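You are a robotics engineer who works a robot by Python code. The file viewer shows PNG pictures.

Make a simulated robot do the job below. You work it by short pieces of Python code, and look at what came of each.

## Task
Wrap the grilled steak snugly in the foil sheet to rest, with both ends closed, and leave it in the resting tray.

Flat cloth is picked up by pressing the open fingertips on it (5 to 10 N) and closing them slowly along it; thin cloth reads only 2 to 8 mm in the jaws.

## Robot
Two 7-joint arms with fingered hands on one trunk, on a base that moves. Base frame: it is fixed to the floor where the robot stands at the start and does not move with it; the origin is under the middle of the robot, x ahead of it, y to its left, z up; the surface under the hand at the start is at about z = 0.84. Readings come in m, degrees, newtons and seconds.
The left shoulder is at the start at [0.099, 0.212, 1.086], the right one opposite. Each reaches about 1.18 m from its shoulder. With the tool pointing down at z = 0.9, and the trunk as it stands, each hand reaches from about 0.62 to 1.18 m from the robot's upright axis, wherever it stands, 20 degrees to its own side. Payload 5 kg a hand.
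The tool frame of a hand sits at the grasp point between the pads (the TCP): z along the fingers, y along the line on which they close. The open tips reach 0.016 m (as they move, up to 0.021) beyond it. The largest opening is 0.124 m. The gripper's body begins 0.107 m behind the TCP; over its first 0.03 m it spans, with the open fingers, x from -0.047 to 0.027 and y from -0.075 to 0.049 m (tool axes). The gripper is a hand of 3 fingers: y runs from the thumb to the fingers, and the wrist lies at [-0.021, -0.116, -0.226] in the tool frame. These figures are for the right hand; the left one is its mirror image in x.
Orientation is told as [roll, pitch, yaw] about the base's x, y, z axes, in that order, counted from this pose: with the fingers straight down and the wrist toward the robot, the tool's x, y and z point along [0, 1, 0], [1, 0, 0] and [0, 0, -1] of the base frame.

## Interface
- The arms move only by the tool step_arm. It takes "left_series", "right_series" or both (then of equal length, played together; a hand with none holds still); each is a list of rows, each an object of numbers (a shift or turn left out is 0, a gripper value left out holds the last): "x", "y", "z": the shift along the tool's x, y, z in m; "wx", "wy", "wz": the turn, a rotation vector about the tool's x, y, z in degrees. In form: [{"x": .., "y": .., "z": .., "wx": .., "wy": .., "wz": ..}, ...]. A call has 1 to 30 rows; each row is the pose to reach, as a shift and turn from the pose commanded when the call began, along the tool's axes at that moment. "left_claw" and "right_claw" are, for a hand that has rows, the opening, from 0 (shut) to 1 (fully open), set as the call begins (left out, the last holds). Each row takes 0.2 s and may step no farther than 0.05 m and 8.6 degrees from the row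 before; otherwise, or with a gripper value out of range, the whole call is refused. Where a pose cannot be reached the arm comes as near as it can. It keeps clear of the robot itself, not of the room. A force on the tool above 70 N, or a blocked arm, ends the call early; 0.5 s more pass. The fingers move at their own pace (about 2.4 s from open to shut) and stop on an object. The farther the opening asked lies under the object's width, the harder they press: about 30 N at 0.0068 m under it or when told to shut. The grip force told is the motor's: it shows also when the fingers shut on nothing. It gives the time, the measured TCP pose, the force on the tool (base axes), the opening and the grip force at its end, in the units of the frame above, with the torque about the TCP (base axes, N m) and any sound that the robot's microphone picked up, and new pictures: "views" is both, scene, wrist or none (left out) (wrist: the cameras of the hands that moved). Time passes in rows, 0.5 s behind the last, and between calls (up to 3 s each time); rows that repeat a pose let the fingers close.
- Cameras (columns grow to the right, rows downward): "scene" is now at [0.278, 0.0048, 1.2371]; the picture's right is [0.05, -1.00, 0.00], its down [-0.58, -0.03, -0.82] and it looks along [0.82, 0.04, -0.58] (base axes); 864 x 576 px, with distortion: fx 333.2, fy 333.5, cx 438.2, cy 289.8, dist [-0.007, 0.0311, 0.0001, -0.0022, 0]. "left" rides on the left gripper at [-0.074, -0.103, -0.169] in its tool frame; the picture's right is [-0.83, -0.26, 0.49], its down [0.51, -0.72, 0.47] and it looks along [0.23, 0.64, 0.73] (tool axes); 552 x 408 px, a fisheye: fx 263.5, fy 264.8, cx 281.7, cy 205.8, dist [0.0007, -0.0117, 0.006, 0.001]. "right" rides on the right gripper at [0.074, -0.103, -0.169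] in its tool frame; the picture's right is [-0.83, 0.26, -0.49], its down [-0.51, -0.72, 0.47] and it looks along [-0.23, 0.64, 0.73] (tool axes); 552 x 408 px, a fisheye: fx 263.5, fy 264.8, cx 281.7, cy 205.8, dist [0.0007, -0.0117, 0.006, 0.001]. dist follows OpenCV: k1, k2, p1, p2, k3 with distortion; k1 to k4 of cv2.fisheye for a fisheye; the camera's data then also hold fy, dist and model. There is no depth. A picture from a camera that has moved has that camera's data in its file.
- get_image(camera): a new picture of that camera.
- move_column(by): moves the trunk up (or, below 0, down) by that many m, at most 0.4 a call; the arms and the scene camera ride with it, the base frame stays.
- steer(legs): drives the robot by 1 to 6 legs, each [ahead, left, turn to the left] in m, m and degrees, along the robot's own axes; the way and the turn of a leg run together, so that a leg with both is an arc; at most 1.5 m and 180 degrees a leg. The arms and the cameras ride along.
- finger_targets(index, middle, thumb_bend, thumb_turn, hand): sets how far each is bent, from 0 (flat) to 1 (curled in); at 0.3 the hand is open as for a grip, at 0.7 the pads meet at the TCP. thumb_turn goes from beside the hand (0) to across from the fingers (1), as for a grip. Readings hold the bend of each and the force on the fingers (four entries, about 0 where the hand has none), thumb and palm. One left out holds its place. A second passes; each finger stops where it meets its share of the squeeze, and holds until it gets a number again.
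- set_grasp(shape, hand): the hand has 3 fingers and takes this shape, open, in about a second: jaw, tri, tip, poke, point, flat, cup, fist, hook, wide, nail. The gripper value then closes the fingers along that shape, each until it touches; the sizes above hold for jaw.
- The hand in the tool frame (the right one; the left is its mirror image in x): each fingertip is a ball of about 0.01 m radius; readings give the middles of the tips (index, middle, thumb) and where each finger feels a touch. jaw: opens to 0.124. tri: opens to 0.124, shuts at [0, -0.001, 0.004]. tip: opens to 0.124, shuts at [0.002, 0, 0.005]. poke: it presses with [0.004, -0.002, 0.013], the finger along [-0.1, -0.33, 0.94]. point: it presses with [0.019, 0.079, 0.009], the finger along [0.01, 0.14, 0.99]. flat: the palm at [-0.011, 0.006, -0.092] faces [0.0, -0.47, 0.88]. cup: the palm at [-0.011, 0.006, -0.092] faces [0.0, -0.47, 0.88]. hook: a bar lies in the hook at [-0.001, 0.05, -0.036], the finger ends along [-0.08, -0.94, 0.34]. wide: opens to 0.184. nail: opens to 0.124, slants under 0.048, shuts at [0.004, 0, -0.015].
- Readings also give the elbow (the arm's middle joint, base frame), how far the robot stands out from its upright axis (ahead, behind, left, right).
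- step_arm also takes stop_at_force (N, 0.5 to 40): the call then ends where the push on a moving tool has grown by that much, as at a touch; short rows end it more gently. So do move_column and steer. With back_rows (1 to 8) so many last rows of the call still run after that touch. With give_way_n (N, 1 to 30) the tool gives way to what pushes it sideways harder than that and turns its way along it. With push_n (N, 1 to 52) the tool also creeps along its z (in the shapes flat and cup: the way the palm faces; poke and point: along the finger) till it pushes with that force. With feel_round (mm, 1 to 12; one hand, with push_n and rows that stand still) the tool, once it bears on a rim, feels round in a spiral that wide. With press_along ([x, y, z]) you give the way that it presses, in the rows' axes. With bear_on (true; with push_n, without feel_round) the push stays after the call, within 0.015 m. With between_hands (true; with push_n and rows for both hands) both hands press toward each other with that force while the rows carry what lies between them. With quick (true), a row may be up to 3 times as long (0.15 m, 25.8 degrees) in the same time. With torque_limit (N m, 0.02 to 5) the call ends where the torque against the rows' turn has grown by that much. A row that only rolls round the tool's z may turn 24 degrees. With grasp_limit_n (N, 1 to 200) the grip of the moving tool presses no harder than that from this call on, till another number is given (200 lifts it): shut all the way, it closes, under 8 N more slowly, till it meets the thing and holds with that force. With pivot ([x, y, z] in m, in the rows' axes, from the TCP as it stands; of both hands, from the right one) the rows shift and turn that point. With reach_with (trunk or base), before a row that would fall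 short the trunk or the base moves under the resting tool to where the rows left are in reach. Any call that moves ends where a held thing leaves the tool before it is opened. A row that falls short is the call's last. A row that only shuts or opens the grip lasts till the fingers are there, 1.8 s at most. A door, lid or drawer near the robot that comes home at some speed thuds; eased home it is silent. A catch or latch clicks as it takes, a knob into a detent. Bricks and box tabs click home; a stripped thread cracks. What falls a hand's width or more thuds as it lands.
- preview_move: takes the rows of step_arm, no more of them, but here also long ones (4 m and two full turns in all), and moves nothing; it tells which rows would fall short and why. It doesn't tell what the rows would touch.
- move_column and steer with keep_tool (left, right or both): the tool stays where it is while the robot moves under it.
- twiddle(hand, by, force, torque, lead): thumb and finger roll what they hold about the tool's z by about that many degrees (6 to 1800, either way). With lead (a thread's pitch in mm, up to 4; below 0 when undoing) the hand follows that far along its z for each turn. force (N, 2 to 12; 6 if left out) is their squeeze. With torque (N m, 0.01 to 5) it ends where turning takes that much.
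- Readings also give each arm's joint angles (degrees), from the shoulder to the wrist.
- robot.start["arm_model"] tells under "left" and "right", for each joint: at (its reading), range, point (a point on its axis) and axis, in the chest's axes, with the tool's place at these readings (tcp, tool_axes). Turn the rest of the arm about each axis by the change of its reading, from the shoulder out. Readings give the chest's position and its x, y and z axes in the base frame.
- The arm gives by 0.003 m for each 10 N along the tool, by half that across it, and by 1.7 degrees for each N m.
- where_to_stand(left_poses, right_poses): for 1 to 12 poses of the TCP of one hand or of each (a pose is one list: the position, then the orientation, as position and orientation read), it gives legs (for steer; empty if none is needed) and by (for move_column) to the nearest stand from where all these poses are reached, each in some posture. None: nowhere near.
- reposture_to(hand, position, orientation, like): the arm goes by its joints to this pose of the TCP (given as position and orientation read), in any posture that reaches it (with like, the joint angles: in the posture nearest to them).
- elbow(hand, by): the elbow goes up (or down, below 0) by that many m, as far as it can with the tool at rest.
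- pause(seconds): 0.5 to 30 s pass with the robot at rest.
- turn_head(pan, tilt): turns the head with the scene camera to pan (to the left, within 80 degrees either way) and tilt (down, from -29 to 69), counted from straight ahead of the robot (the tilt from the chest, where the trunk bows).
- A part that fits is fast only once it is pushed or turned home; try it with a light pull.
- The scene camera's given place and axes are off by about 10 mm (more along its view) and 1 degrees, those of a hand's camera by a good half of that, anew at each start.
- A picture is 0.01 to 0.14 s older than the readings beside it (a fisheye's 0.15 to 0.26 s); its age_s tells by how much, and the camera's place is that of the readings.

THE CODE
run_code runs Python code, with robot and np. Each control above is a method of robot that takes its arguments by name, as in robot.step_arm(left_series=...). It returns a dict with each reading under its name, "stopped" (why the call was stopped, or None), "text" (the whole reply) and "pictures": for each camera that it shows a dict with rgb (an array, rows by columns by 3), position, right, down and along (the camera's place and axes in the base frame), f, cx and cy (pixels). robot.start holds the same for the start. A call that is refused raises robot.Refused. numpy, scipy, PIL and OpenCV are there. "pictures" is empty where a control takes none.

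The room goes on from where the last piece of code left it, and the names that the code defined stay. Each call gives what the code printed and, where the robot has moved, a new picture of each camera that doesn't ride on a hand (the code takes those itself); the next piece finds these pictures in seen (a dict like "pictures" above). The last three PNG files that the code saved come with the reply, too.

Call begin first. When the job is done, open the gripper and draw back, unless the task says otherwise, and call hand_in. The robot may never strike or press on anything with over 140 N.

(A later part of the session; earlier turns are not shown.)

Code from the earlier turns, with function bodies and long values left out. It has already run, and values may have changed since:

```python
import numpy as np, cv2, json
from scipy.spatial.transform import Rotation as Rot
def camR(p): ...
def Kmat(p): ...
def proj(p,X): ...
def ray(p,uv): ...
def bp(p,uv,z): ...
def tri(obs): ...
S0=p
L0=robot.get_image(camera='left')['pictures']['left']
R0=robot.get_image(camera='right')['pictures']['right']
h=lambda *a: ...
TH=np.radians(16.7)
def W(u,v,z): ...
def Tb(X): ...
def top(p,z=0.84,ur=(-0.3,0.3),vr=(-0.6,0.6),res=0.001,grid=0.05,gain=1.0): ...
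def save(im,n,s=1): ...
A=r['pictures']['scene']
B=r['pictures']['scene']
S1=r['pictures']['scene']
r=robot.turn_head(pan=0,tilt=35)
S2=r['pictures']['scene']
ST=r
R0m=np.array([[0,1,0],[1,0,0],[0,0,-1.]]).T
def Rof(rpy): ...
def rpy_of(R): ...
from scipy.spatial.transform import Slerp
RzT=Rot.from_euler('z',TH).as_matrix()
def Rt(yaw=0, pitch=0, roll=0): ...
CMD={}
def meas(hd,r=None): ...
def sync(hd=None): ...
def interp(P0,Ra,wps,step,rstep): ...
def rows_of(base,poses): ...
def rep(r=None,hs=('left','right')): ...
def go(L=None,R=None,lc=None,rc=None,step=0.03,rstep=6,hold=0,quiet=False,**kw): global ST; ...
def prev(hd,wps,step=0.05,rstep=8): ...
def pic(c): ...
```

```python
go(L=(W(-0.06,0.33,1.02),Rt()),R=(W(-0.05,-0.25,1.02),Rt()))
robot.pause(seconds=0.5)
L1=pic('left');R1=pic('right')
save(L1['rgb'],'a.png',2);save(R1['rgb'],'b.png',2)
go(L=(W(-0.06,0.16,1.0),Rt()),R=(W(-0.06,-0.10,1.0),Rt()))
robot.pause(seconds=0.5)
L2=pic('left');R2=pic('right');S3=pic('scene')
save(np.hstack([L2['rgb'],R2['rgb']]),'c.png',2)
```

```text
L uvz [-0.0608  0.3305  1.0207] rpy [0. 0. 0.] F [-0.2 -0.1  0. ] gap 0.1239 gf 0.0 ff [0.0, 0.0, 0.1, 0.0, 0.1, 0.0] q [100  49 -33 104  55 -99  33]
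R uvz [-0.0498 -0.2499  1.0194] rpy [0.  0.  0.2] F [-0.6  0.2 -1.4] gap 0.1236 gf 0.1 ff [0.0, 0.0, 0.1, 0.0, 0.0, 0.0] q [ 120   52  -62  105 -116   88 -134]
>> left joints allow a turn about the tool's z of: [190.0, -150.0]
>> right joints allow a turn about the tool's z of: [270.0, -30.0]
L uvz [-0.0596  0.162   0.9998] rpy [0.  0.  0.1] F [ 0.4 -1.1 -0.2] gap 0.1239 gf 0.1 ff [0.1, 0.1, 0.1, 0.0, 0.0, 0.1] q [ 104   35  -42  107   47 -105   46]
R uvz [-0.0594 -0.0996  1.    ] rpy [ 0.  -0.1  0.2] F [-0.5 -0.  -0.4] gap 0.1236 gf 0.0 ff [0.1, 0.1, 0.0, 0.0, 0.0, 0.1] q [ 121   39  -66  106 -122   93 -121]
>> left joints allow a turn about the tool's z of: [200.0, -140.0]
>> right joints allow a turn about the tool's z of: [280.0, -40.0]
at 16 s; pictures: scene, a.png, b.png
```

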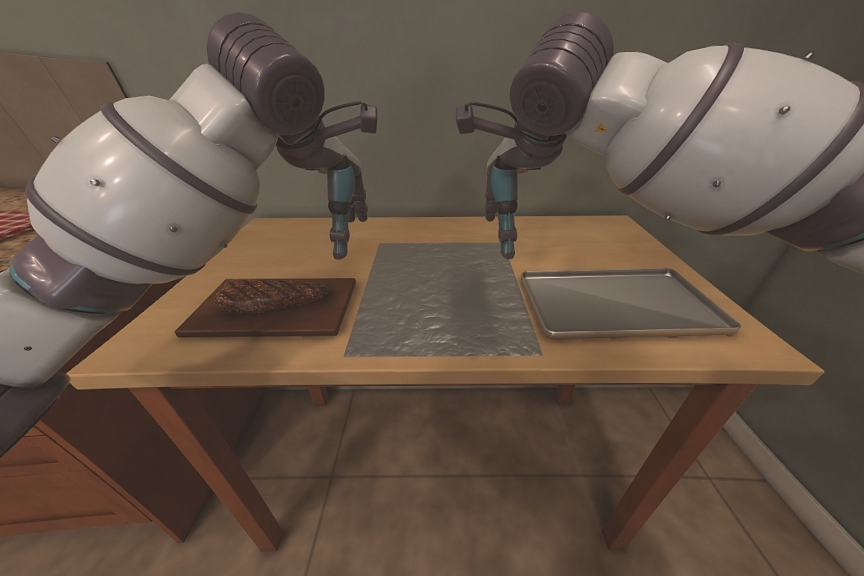

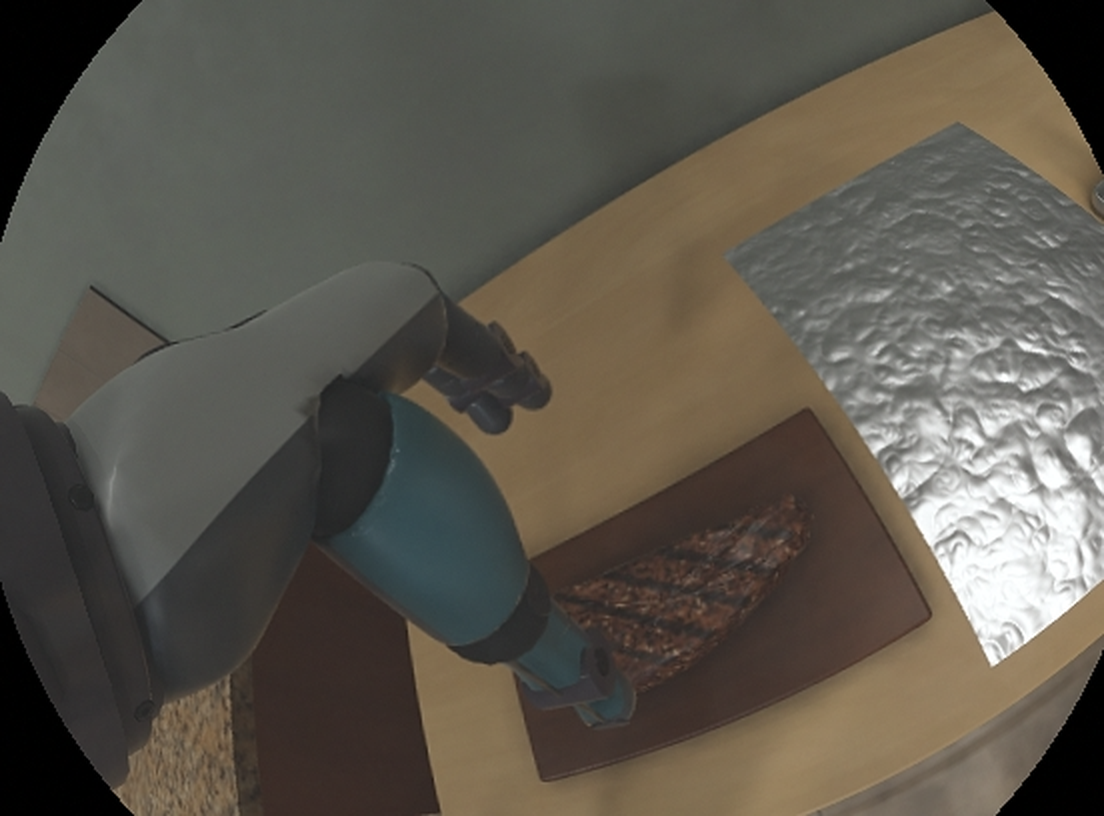

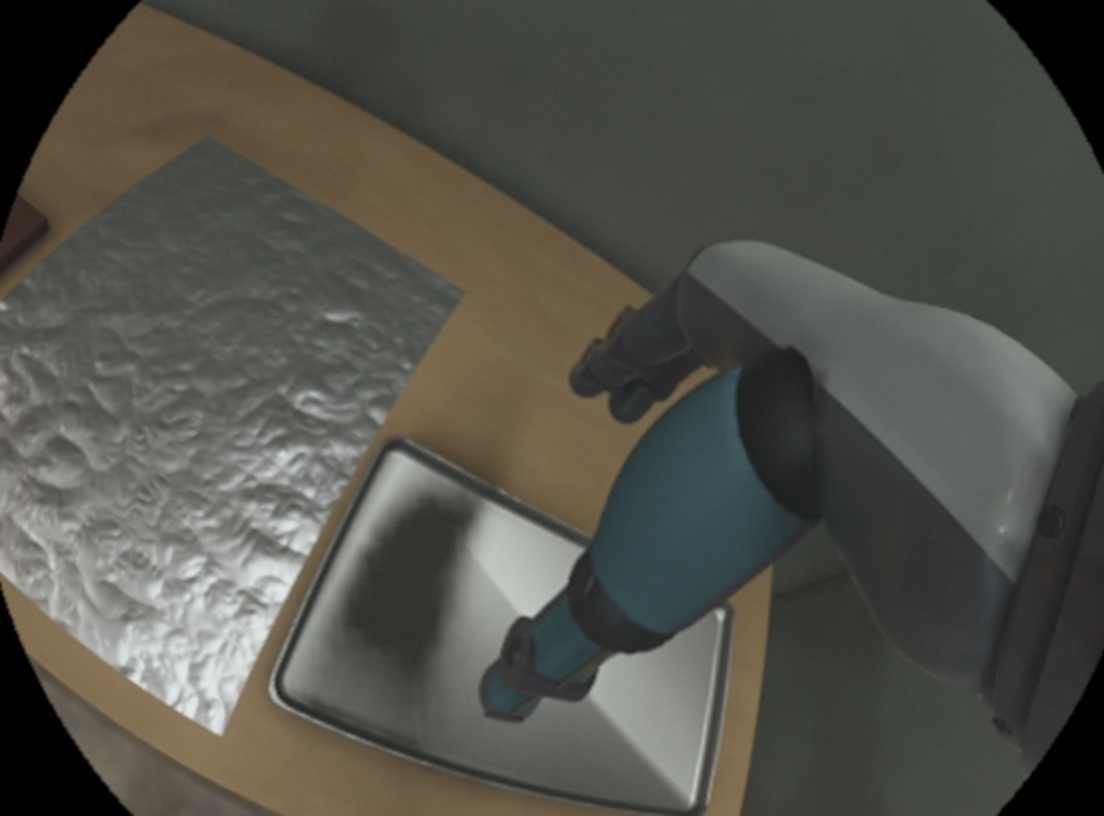

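View /workdir/runs/start0/c.png

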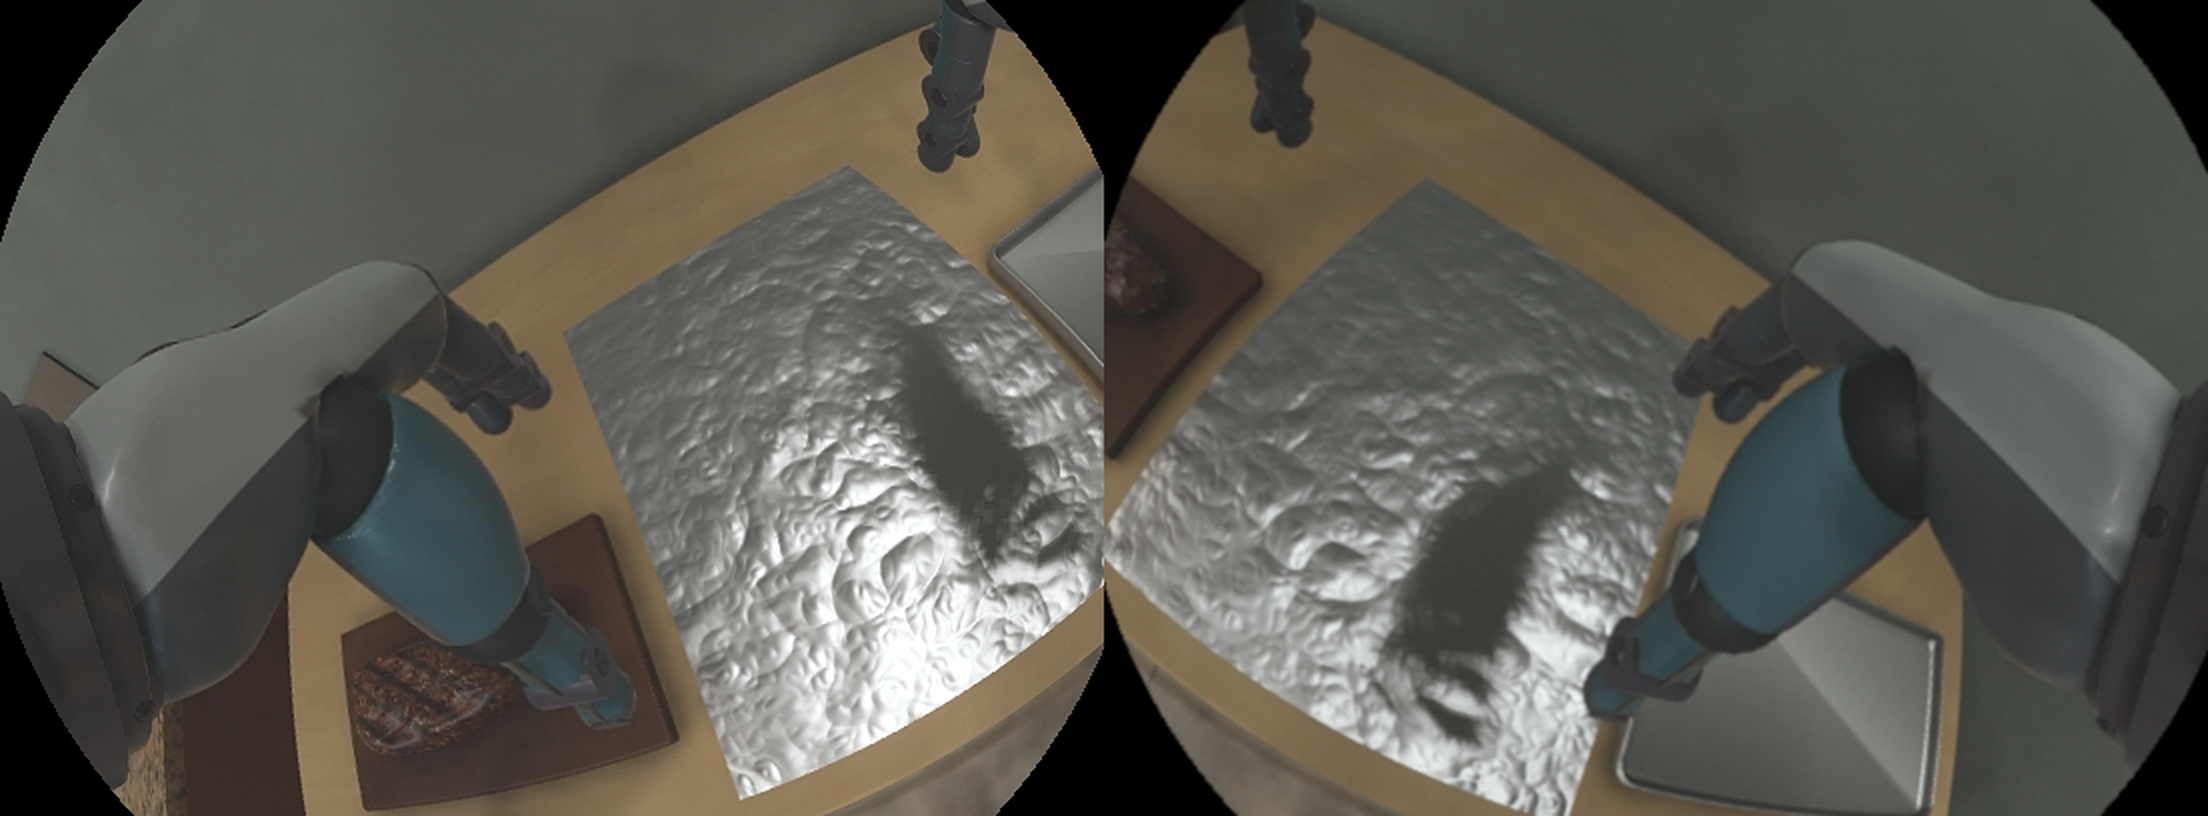

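```python
go(L=(W(0.14,0.30,0.95),Rt()),R=(W(0.14,-0.28,0.95),Rt()),lc=0.1,rc=0.1)
go(L=(W(0.14,0.30,0.875),Rt()),R=(W(0.14,-0.28,0.875),Rt()),hold=3)
go(R=(W(0.14,-0.28,0.845),Rt()),step=0.002,stop_at_force=3)
print(ST['right_fingertips'])
go(L=(W(0.14,0.30,0.845),Rt()),step=0.002,stop_at_force=3)
print(ST['left_fingertips'])
ST=robot.pause(seconds=1);rep()
S4=pic('scene');L3=pic('left');R3=pic('right');ST4=ST
save(S4['rgb'],'a.png',2)
save(np.hstack([L3['rgb'],R3['rgb']]),'c.png',2)
```

```text
L uvz [0.1406 0.3022 0.9513] rpy [-0.1  0.1  0. ] F [-0.5  0.3 -0.7] gap 0.0122 gf 0.1 ff [0.0, 0.0, 0.0, 0.1, 0.0, 0.0] q [109  32 -43  68  46 -83  20]
R uvz [ 0.1382 -0.2793  0.9504] rpy [0.  0.  0.3] F [ 0.1 -0.2  0.9] gap 0.013 gf 0.0 ff [0.0, 0.0, 0.1, 0.0, 0.0, 0.0] q [ 120   38  -66   70 -120   74 -151]
>> left joints allow a turn about the tool's z of: [70.0, -100.0]
>> right joints allow a turn about the tool's z of: [100.0, -10.0]
L uvz [0.1403 0.3002 0.8744] rpy [0. 0. 0.] F [ 0.1 -0.  -0.3] gap 0.0122 gf 0.0 ff [0.0, 0.0, 0.0, 0.1, 0.0, 0.0] q [104  33 -44  70  45 -78  22]
R uvz [ 0.1403 -0.2795  0.8749] rpy [ 0.  -0.1  0.2] F [-0.1  0.9  0.1] gap 0.0111 gf 0.0 ff [0.1, 0.0, 0.1, 0.1, 0.1, 0.0] q [ 115   39  -67   71 -122   69 -150]
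>> left joints allow a turn about the tool's z of: [70.0, -110.0]
>> right joints allow a turn about the tool's z of: [110.0, -10.0]
R uvz [ 0.1403 -0.2793  0.8569] rpy [0.  0.  0.2] F [-0.8  0.   0. ] gap 0.0112 gf 0.1 ff [0.0, 0.1, 0.0, 0.0, 0.1, 0.0] q [ 114   39  -68   71 -122   68 -149]
STOPPED stopped in row 11 (right hand): the force on the tool changed by as much as was asked; the commanded pose now lies on the row's line, as far along as the tool got
>> right joints allow a turn about the tool's z of: [110.0, -10.0]
>> stopped in row 11 (right hand): the force on the tool changed by as much as was asked; the commanded pose now lies on the row's line, as far along as the tool got
[[0.0083, 0.0156, 0.0051], [-0.0146, 0.0158, 0.0046], [-0.0003, -0.0173, 0.0043]]
L uvz [0.1393 0.3013 0.8564] rpy [0. 0. 0.] F [0.4 0.3 1.8] gap 0.0134 gf 0.1 ff [0.1, 0.1, 0.0, 0.0, 0.2, 0.0] q [102  33 -44  70  44 -77  22]
STOPPED stopped in row 12 (left hand): the force on the tool changed by as much as was asked; the commanded pose now lies on the row's line, as far along as the tool got
>> left joints allow a turn about the tool's z of: [70.0, -100.0]
>> stopped in row 12 (left hand): the force on the tool changed by as much as was asked; the commanded pose now lies on the row's line, as far along as the tool got
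[[-0.0078, 0.0162, 0.0046], [0.0152, 0.0165, 0.0049], [-0.0007, -0.0166, 0.0033]]
L uvz [0.1393 0.3014 0.8564] rpy [0. 0. 0.] F [-0.2 -0.5  1. ] gap 0.0135 gf 0.0 ff [0.1, 0.0, 0.1, 0.1, 0.1, 0.0] q [102  33 -44  70  44 -77  22]
R uvz [ 0.1403 -0.2779  0.8572] rpy [0.  0.  0.2] F [ 0.5 -0.1  0.4] gap 0.0112 gf 0.0 ff [0.0, 0.0, 0.0, 0.1, 0.0, 0.1] q [ 114   39  -68   71 -122   68 -149]
at 27 s; pictures: scene, a.png
```

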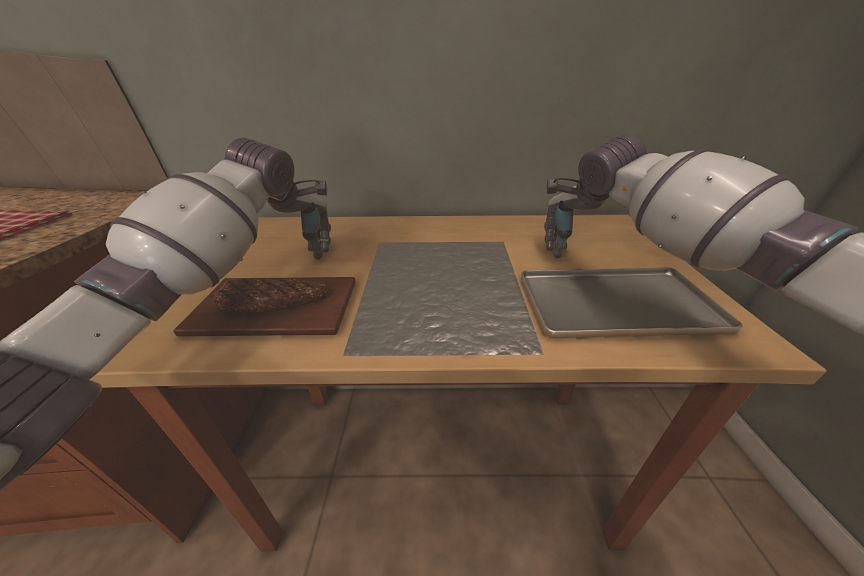

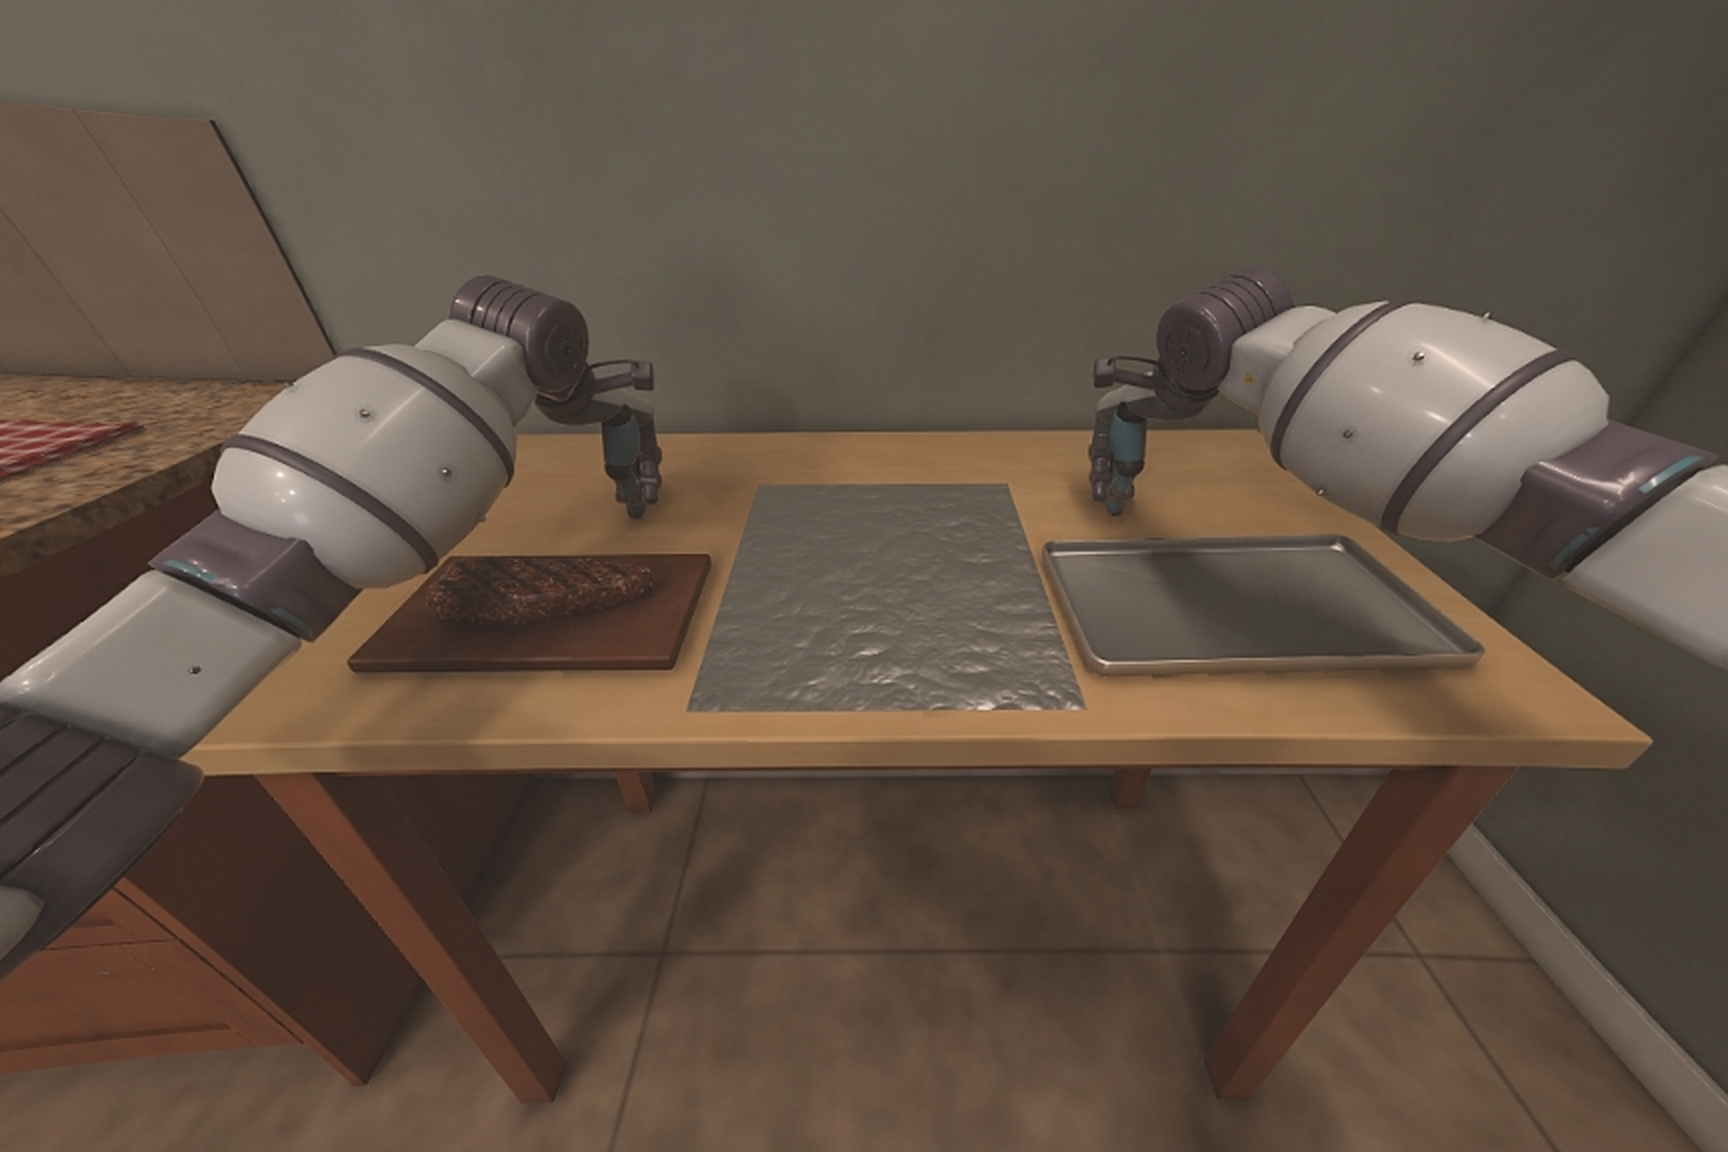

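```python
go(L=(W(0.14,0.30,0.98),Rt()),R=(W(0.14,-0.28,0.98),Rt()))
save(np.hstack([L3['rgb'],R3['rgb']]),'a.png',1.8)
from scipy.optimize import least_squares
def tips(r,hd):
    P,Rr=meas(hd,r);return P+np.array(r[hd+'_fingertips'])@Rr.T
OBS=[('scene',S0,dict(FL=(688,494),FR=(933,466),NL=(696,729),NR=(1074,660),bFR=(667,571),bNR=(667,682),bNL=(273,745),bFL=(359,612))),
('scene',S4,dict(FL=(758,484),FR=(1007,484),NL=(687,711),NR=(1086,709),bFR=(710,554),bNR=(673,657),bNL=(349,660))),
('left',L0,dict(FL=(709,321),FR=(867,163),NL=(1013,572),bFR=(821,430),bNR=(959,552),bNL=(704,790))),
('right',R0,dict(FL=(232,180),FR=(448,254),NL=(82,453),NR=(395,548))),
('left',L1,dict(FL=(724,256),FR=(958,122),NL=(992,667),bFR=(808,407),bNR=(932,616),bNL=(542,782))),
('right',R1,dict(FL=(209,138),FR=(466,293),NR=(221,737))),
('left',L2,dict(FL=(564,333),FR=(849,165),NL=(740,801),bFR=(596,513),bNL=(365,811),bFL=(341,635))),
('right',R2,dict(FL=(1427-1104,177))),
]
names=['FL','FR','NL','NR','bFR','bNR','bNL','bFL']
def corr(p,x):
    q=dict(p);Rm=camR(p)
    q['position']=p['position']+x[:3]@Rm
    Rn=Rot.from_rotvec(x[3:]).as_matrix()@Rm
    q['right'],q['down'],q['along']=Rn
    return q
X0=np.array([W(.2,.16,.842),W(.2,-.16,.842),W(-.2,.16,.842),W(-.2,-.16,.842),W(.02,.19,.857),W(-.15,.19,.857),W(-.15,.46,.857),W(.02,.46,.857)])
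FIX=[('scene',S4,tips(ST4,'left')[2],(636,510)),('scene',S4,tips(ST4,'right')[2],(1115,508))]
def res(x):
    cs=dict(scene=x[:6],left=x[6:12],right=x[12:18]);X=x[18:].reshape(-1,3);o=[]
    for c,p,d in OBS:
        q=corr(p,cs[c])
        for k,uv in d.items(): o+=list((proj(q,X[names.index(k)])[0]-h(*uv))/0.6)
    for c,p,P,uv in FIX: o+=list((proj(corr(p,cs[c]),P)[0]-h(*uv))/1.0)
    for c,s in (('scene',1),('left',.6),('right',.6)):
        o+=list(cs[c][:3]/(0.008*s))+list(cs[c][3:]/(0.015*s))
    o+=list((X[:4,2]-0.842)/0.001)+list((X[4:,2]-X[4:,2].mean())/0.001)
    return np.array(o)
sol=least_squares(res,np.r_[np.zeros(18),X0.ravel()])
print(np.round(sol.fun,1));CS=dict(scene=sol.x[:6],left=sol.x[6:12],right=sol.x[12:18]);print(CS)
print(Tb(sol.x[18:].reshape(-1,3)))
```

```text
L uvz [0.1413 0.3009 0.9799] rpy [0. 0. 0.] F [ 0.4  0.3 -0.4] gap 0.0135 gf 0.1 ff [0.0, 0.0, 0.0, 0.1, 0.0, 0.1] q [112  31 -43  68  46 -85  20]
R uvz [ 0.1386 -0.2798  0.9808] rpy [ 0.  -0.1  0.2] F [-0.5  0.1  0.4] gap 0.0112 gf 0.0 ff [0.0, 0.0, 0.0, 0.0, 0.0, 0.0] q [ 122   38  -66   69 -119   76 -152]
>> left joints allow a turn about the tool's z of: [70.0, -100.0]
>> right joints allow a turn about the tool's z of: [100.0, -10.0]
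[ 0.5  0.1 -0.3  0.7  1.   0.1  0.5  0.4 -0.2 -0.5 -1.  -1.6  0.7  0.6 -0.1 -0.2  0.8  0.2 -0.7 -0.1 -0.4 -0.5 -0.1  0.2  0.5  0.4 -0.8  1.4 -0.8  0.  -1.6
  1.1  0.5  0.1  0.3  0.6 -1.   0.2  0.3 -0.6 -0.8  0.5  0.2  0.3  1.4 -0.2 -1.5 -0.2 -0.7 -0.2 -0.2 -1.2  0.7 -0.3  0.6  0.1  1.2  0.2  0.7 -0.2  0.7 -0.2
 -0.9  0.8  0.2 -0.5  0.5 -0.3 -0.3  0.7 -0.6  0.5 -0.2 -0.8 -0.5 -0.   0.2 -0.6  0.2  0.1  0.8  0.7  0.6 -1.2  0.  -1.2 -0.7  0.1 -1.  -0.2  0.  -0.3  0.4
 -0.5 -0.3  1.   0.1  0.8  0.1  0.6  0.3  1.4 -0.4 -0.   1.  -0.1 -0.6  0.6 -0.  -0.8  0.9 -0. ]
{'scene': array([-0.0059,  0.0011, -0.0081, -0.0035,  0.0007, -0.0051]), 'left': array([ 0.002 , -0.0024, -0.0012,  0.0086,  0.0012,  0.0076]), 'right': array([ 0.0007,  0.0029,  0.0015,  0.0128, -0.0038, -0.0002])}
[[ 0.204   0.1663  0.843 ]
 [ 0.2043 -0.1602  0.8419]
 [-0.2022  0.1673  0.8414]
 [-0.2043 -0.1598  0.8426]
 [ 0.0148  0.19    0.8542]
 [-0.1521  0.1896  0.8534]
 [-0.1529  0.4656  0.8551]
 [ 0.0151  0.4688  0.8542]]
at 29 s; pictures: scene, a.png
```

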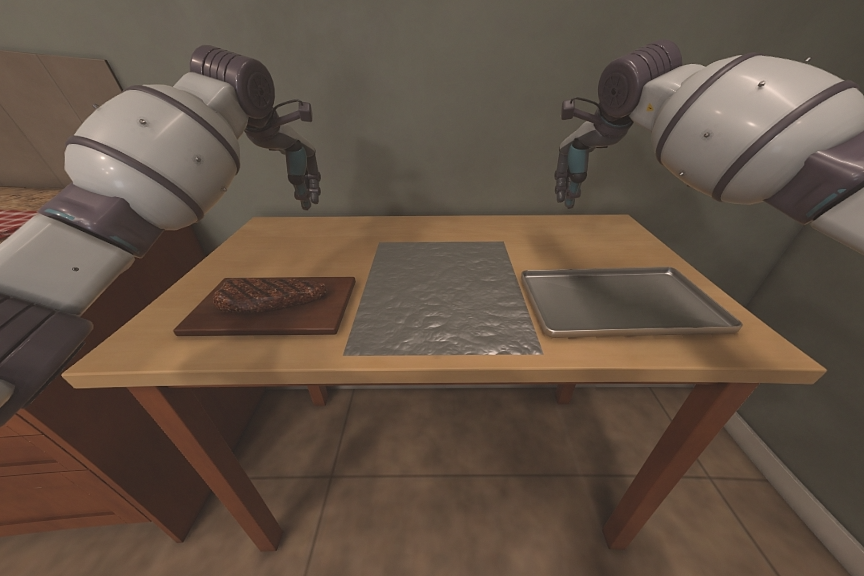

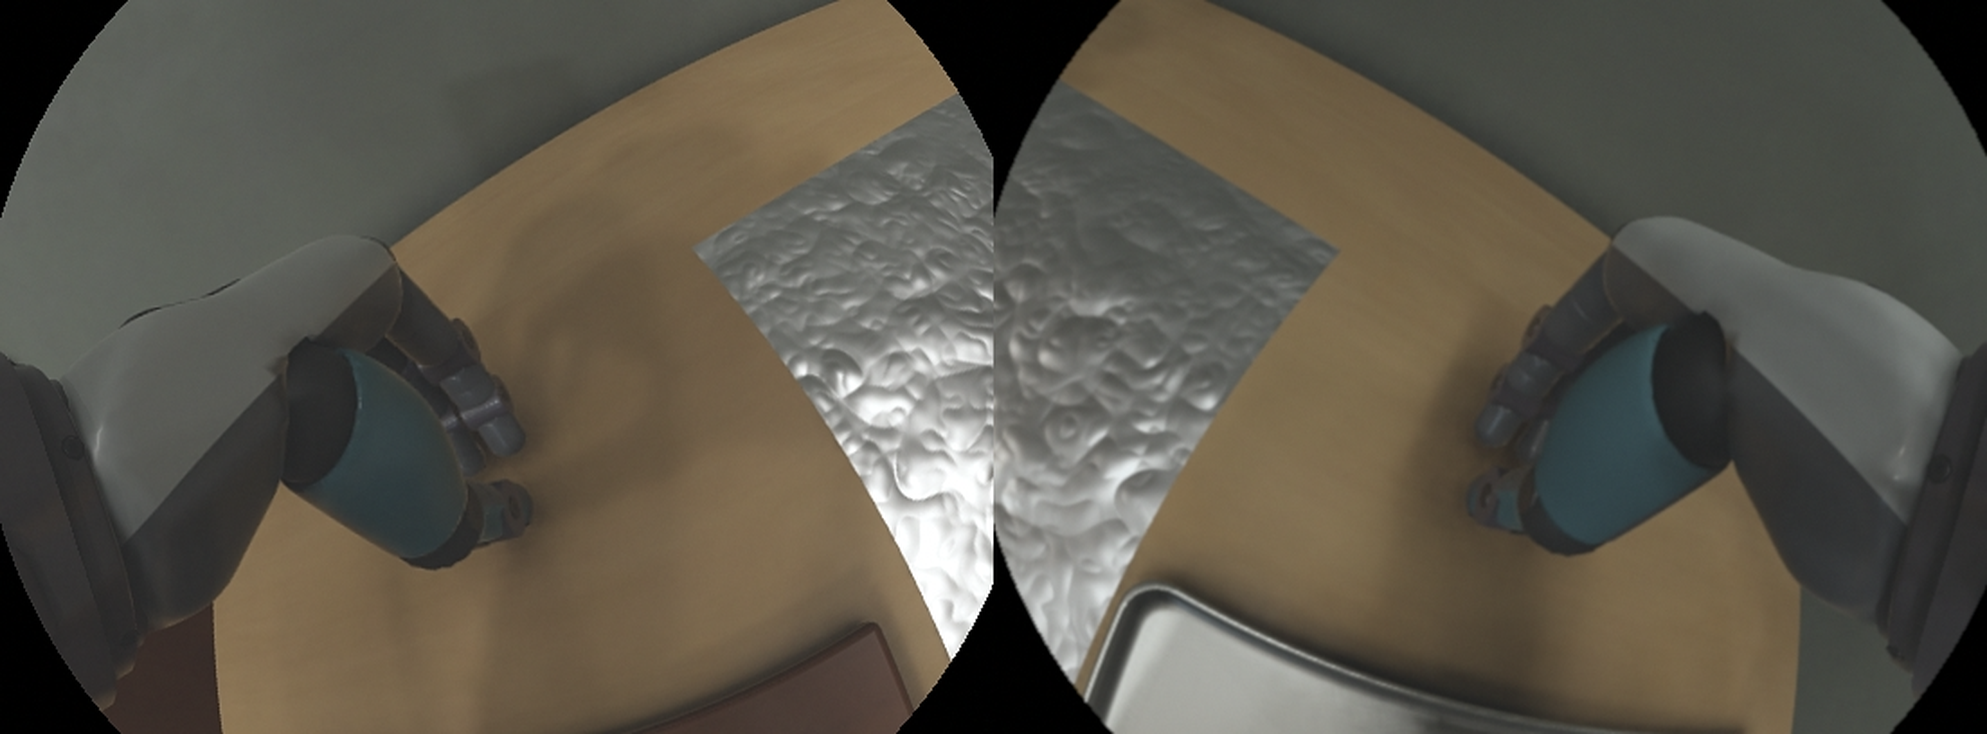

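```python
def pic(c): return corr(robot.get_image(camera=c)['pictures'][c],CS[c])
cS4=corr(S4,CS['scene']);cL0=corr(L0,CS['left']);cL1=corr(L1,CS['left']);cL2=corr(L2,CS['left']);cS0=corr(S0,CS['scene'])
k=dict(ur=(-0.16,0.04),vr=(0.19,0.47),res=0.0005,grid=0.02,gain=1.6)
rowsI=[]
for z in (0.868,0.884):
    rowsI.append(np.hstack([top(q,z=z,**k) for q in (cL0,cL1,cS4)]))
save(np.vstack(rowsI),'a.png')
```

```text
at 29 s; pictures: a.png
```

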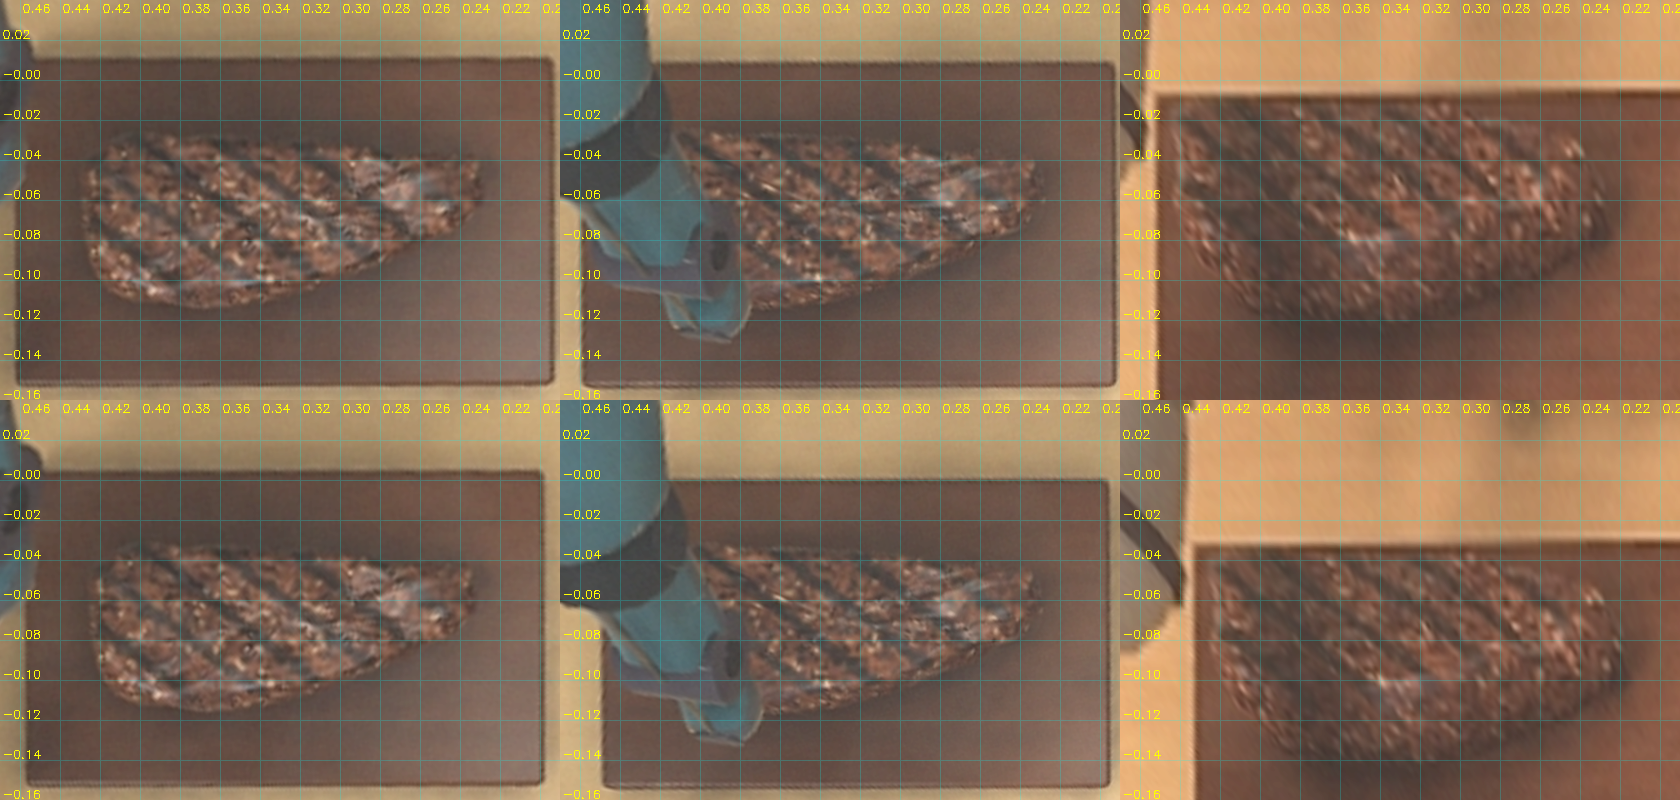

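```python
go(L=(W(-0.069,0.341,0.96),Rt(5)),R=(W(-0.02,-0.12,1.02),Rt()),lc=1,rc=1,hold=5)
go(L=(W(-0.069,0.341,0.905),Rt(5)),step=0.015,hold=2)
def look(cams=('scene','left','right'),crop=(300,170,600,400),name='a.png',s=3.2,sh=1.7):
    global PP
    PP={c:pic(c) for c in cams}
    ims=[]
    if 'scene' in PP:
        x0,y0,x1,y1=crop
        im=np.clip(PP['scene']['rgb'][y0:y1,x0:x1]*1.25,0,255).astype(np.uint8)
        save(im,name,s)
    hs=[PP[c]['rgb'] for c in cams if c!='scene']
    if hs: save(np.hstack(hs),'h_'+name,sh)
look(crop=(150,170,600,400),s=2.5)
```

```text
L uvz [-0.0667  0.3399  0.9593] rpy [0.  0.1 5. ] F [ 0.9  0.3 -0.3] gap 0.1176 gf 0.0 ff [0.1, 0.0, 0.0, 0.1, 0.0, 0.1] q [ 95  52 -35 108  52 -96  39]
R uvz [-0.021  -0.1205  1.0187] rpy [0.  0.  0.2] F [-0.  -0.1 -0.2] gap 0.1171 gf 0.0 ff [0.0, 0.0, 0.0, 0.0, 0.0, 0.0] q [ 123   39  -66  100 -120   91 -126]
>> left joints allow a turn about the tool's z of: [200.0, -140.0]
>> right joints allow a turn about the tool's z of: [160.0, -40.0]
L uvz [-0.0675  0.3409  0.905 ] rpy [-0.1  0.1  5. ] F [ 0.2 -0.3 -0.3] gap 0.1176 gf 0.1 ff [0.0, 0.0, 0.0, 0.0, 0.0, 0.0] q [ 90  53 -35 109  50 -91  40]
>> left joints allow a turn about the tool's z of: [200.0, -130.0]
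at 33 s; pictures: scene, a.png, h_a.png
```

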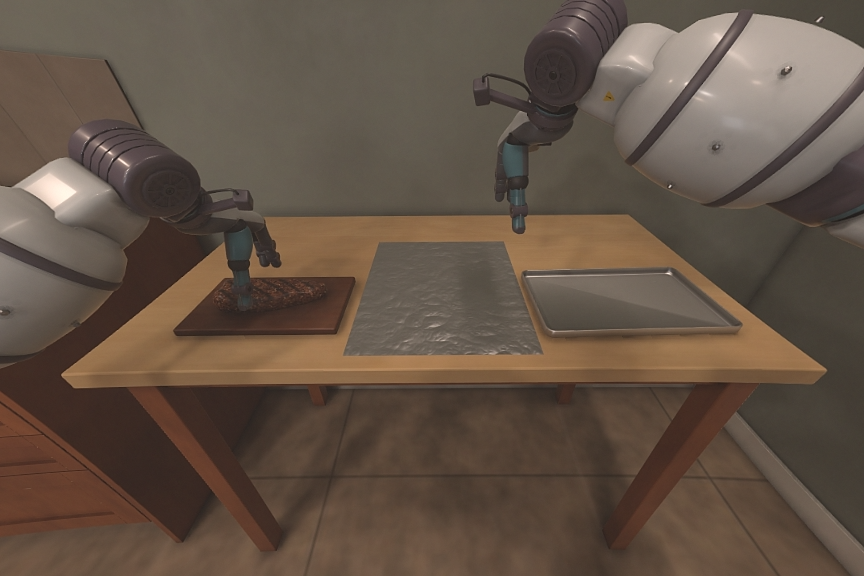

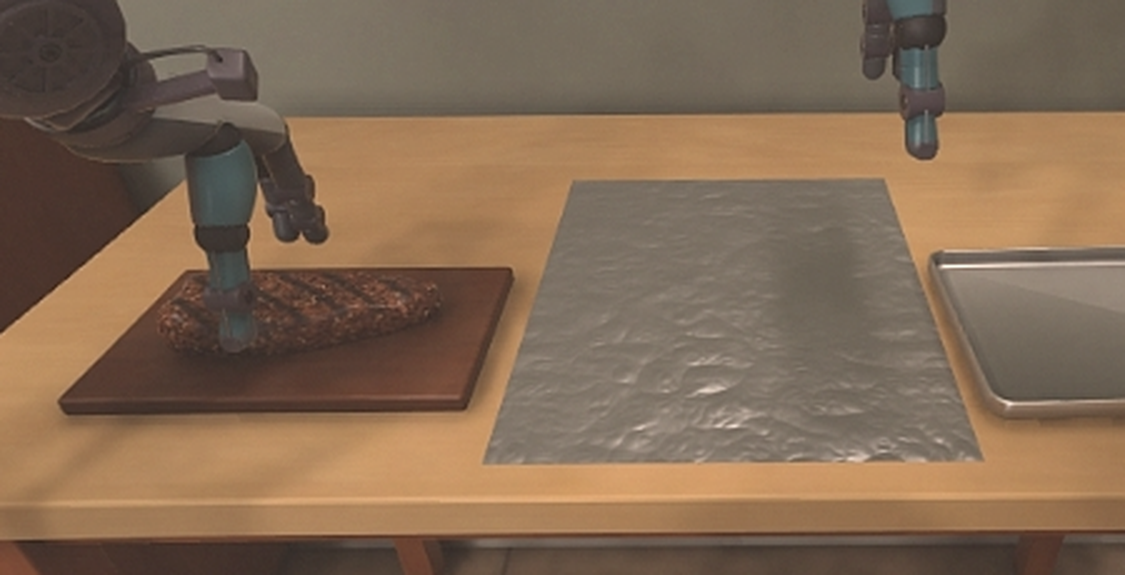

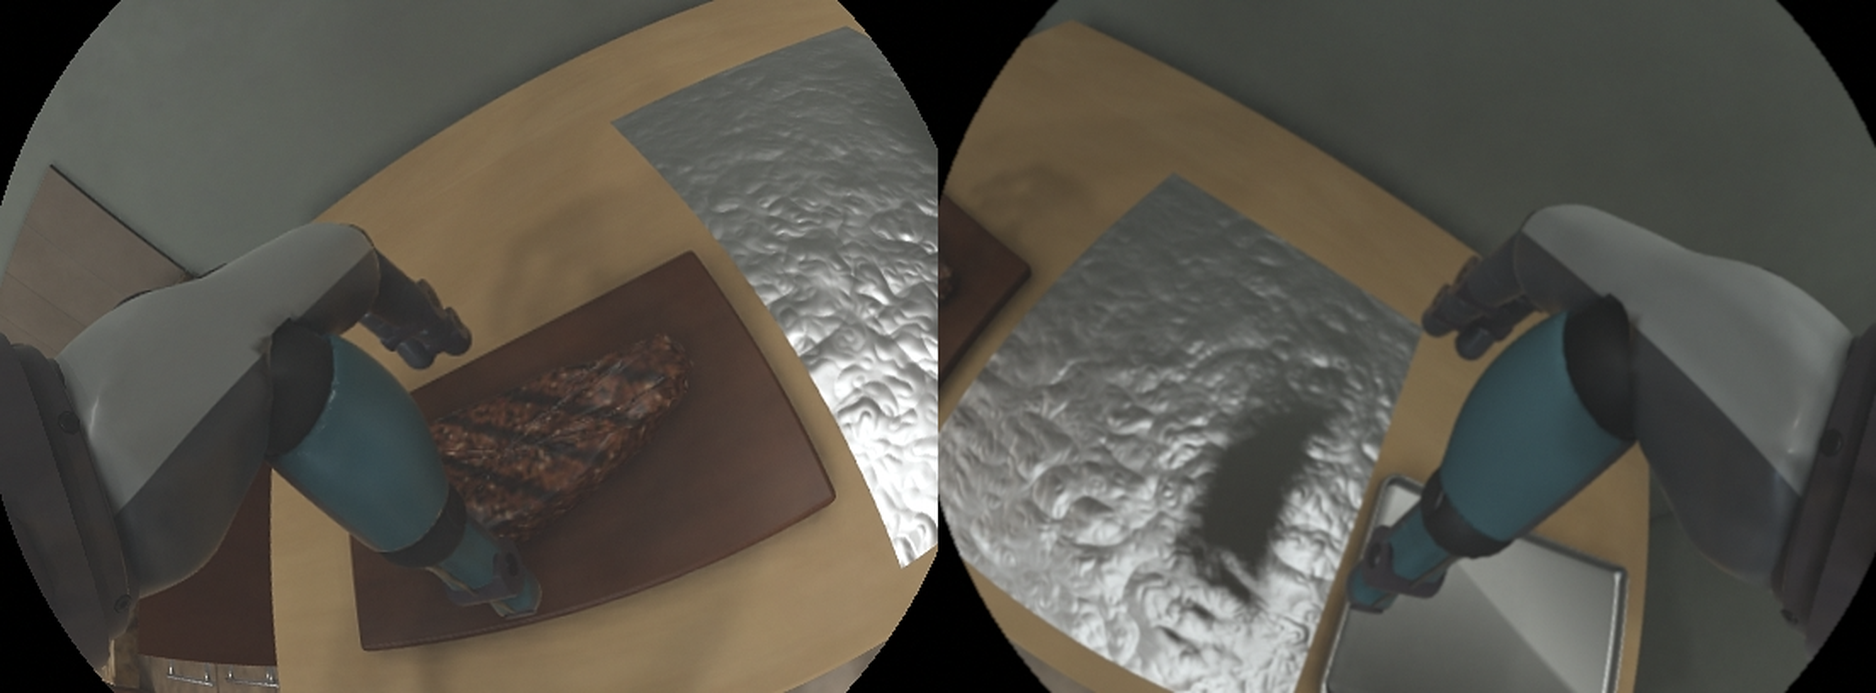

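```python
print(ST['left_elbow'],ST['right_elbow'])
ST=robot.move_column(by=0.14,keep_tool='both');sync();rep()
print(ST['left_elbow'],ST['right_elbow'],ST['chest position'],ST['chest axes'],ST['head pan, tilt'])
go(L=(W(-0.070,0.342,0.874),Rt(5)),step=0.004,stop_at_force=5)
```

```text
[0.2226, 0.4878, 0.9286] [0.6553, -0.4971, 1.0761]
L uvz [-0.0674  0.3411  0.9047] rpy [0.  0.1 5. ] F [-0.1  0.   0.4] gap 0.1176 gf 0.0 ff [0.0, 0.0, 0.0, 0.1, 0.0, 0.0] q [ 75  53 -41 104  43 -78  41]
R uvz [-0.0213 -0.1206  1.018 ] rpy [0.  0.  0.2] F [ 0.2 -0.2  0.7] gap 0.1171 gf 0.1 ff [0.0, 0.0, 0.0, 0.0, 0.0, 0.0] q [ 109   40  -73   99 -127   81 -123]
[0.1779, 0.4682, 1.0235] [0.6278, -0.5136, 1.1594] [0.1001, -0.1576, 1.227] [[0.8382, 0.2537, -0.4828], [-0.2897, 0.9571, 0.0], [0.4621, 0.1399, 0.8757]] [-0.1, 35.0]
L uvz [-0.0713  0.3415  0.8743] rpy [0. 0. 5.] F [ 0.5  0.3 -0.2] gap 0.1176 gf 0.0 ff [0.0, 0.1, 0.0, 0.0, 0.0, 0.1] q [ 72  53 -42 104  42 -75  42]
>> left joints allow a turn about the tool's z of: [200.0, -130.0]
at 40 s; pictures: scene
```

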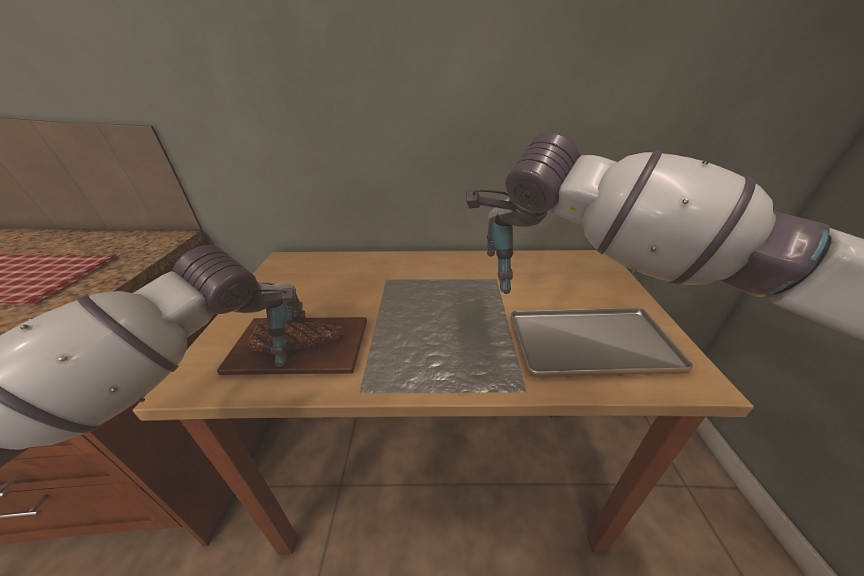

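```python
go(L=[],lc=0.3,hold=8,grasp_limit_n=14)
print(ST['left_fingertips'])
F0=robot.pause(seconds=1)['left_wrist_force']
go(L=(W(-0.070,0.342,0.895),Rt(5)),step=0.005,hold=4)
print(F0,robot.pause(seconds=1)['left_wrist_force'])
look(crop=(200,230,600,430),s=3)
```

```text
L uvz [-0.0712  0.3416  0.8742] rpy [-0.1  0.2  5. ] F [-0.5 -0.   0.8] gap 0.0732 gf 13.6 ff [7.4, 5.3, 0.0, 0.1, 12.8, 0.0] q [ 72  53 -42 104  42 -75  42]
>> left joints allow a turn about the tool's z of: [200.0, -130.0]
[[-0.008, 0.0445, 0.0039], [0.0153, 0.0491, 0.0048], [0.0, -0.0478, 0.0038]]
L uvz [-0.0698  0.3393  0.8958] rpy [0.  0.1 5. ] F [ 0.2 -0.3 -3.1] gap 0.072 gf 14.1 ff [7.5, 5.7, 0.0, 0.0, 13.1, 0.0] q [ 74  53 -41 104  43 -77  41]
>> left joints allow a turn about the tool's z of: [200.0, -130.0]
[-0.6, 1.2, -0.5] [-1.6, 0.9, -2.7]
at 50 s; pictures: scene, a.png, h_a.png
```

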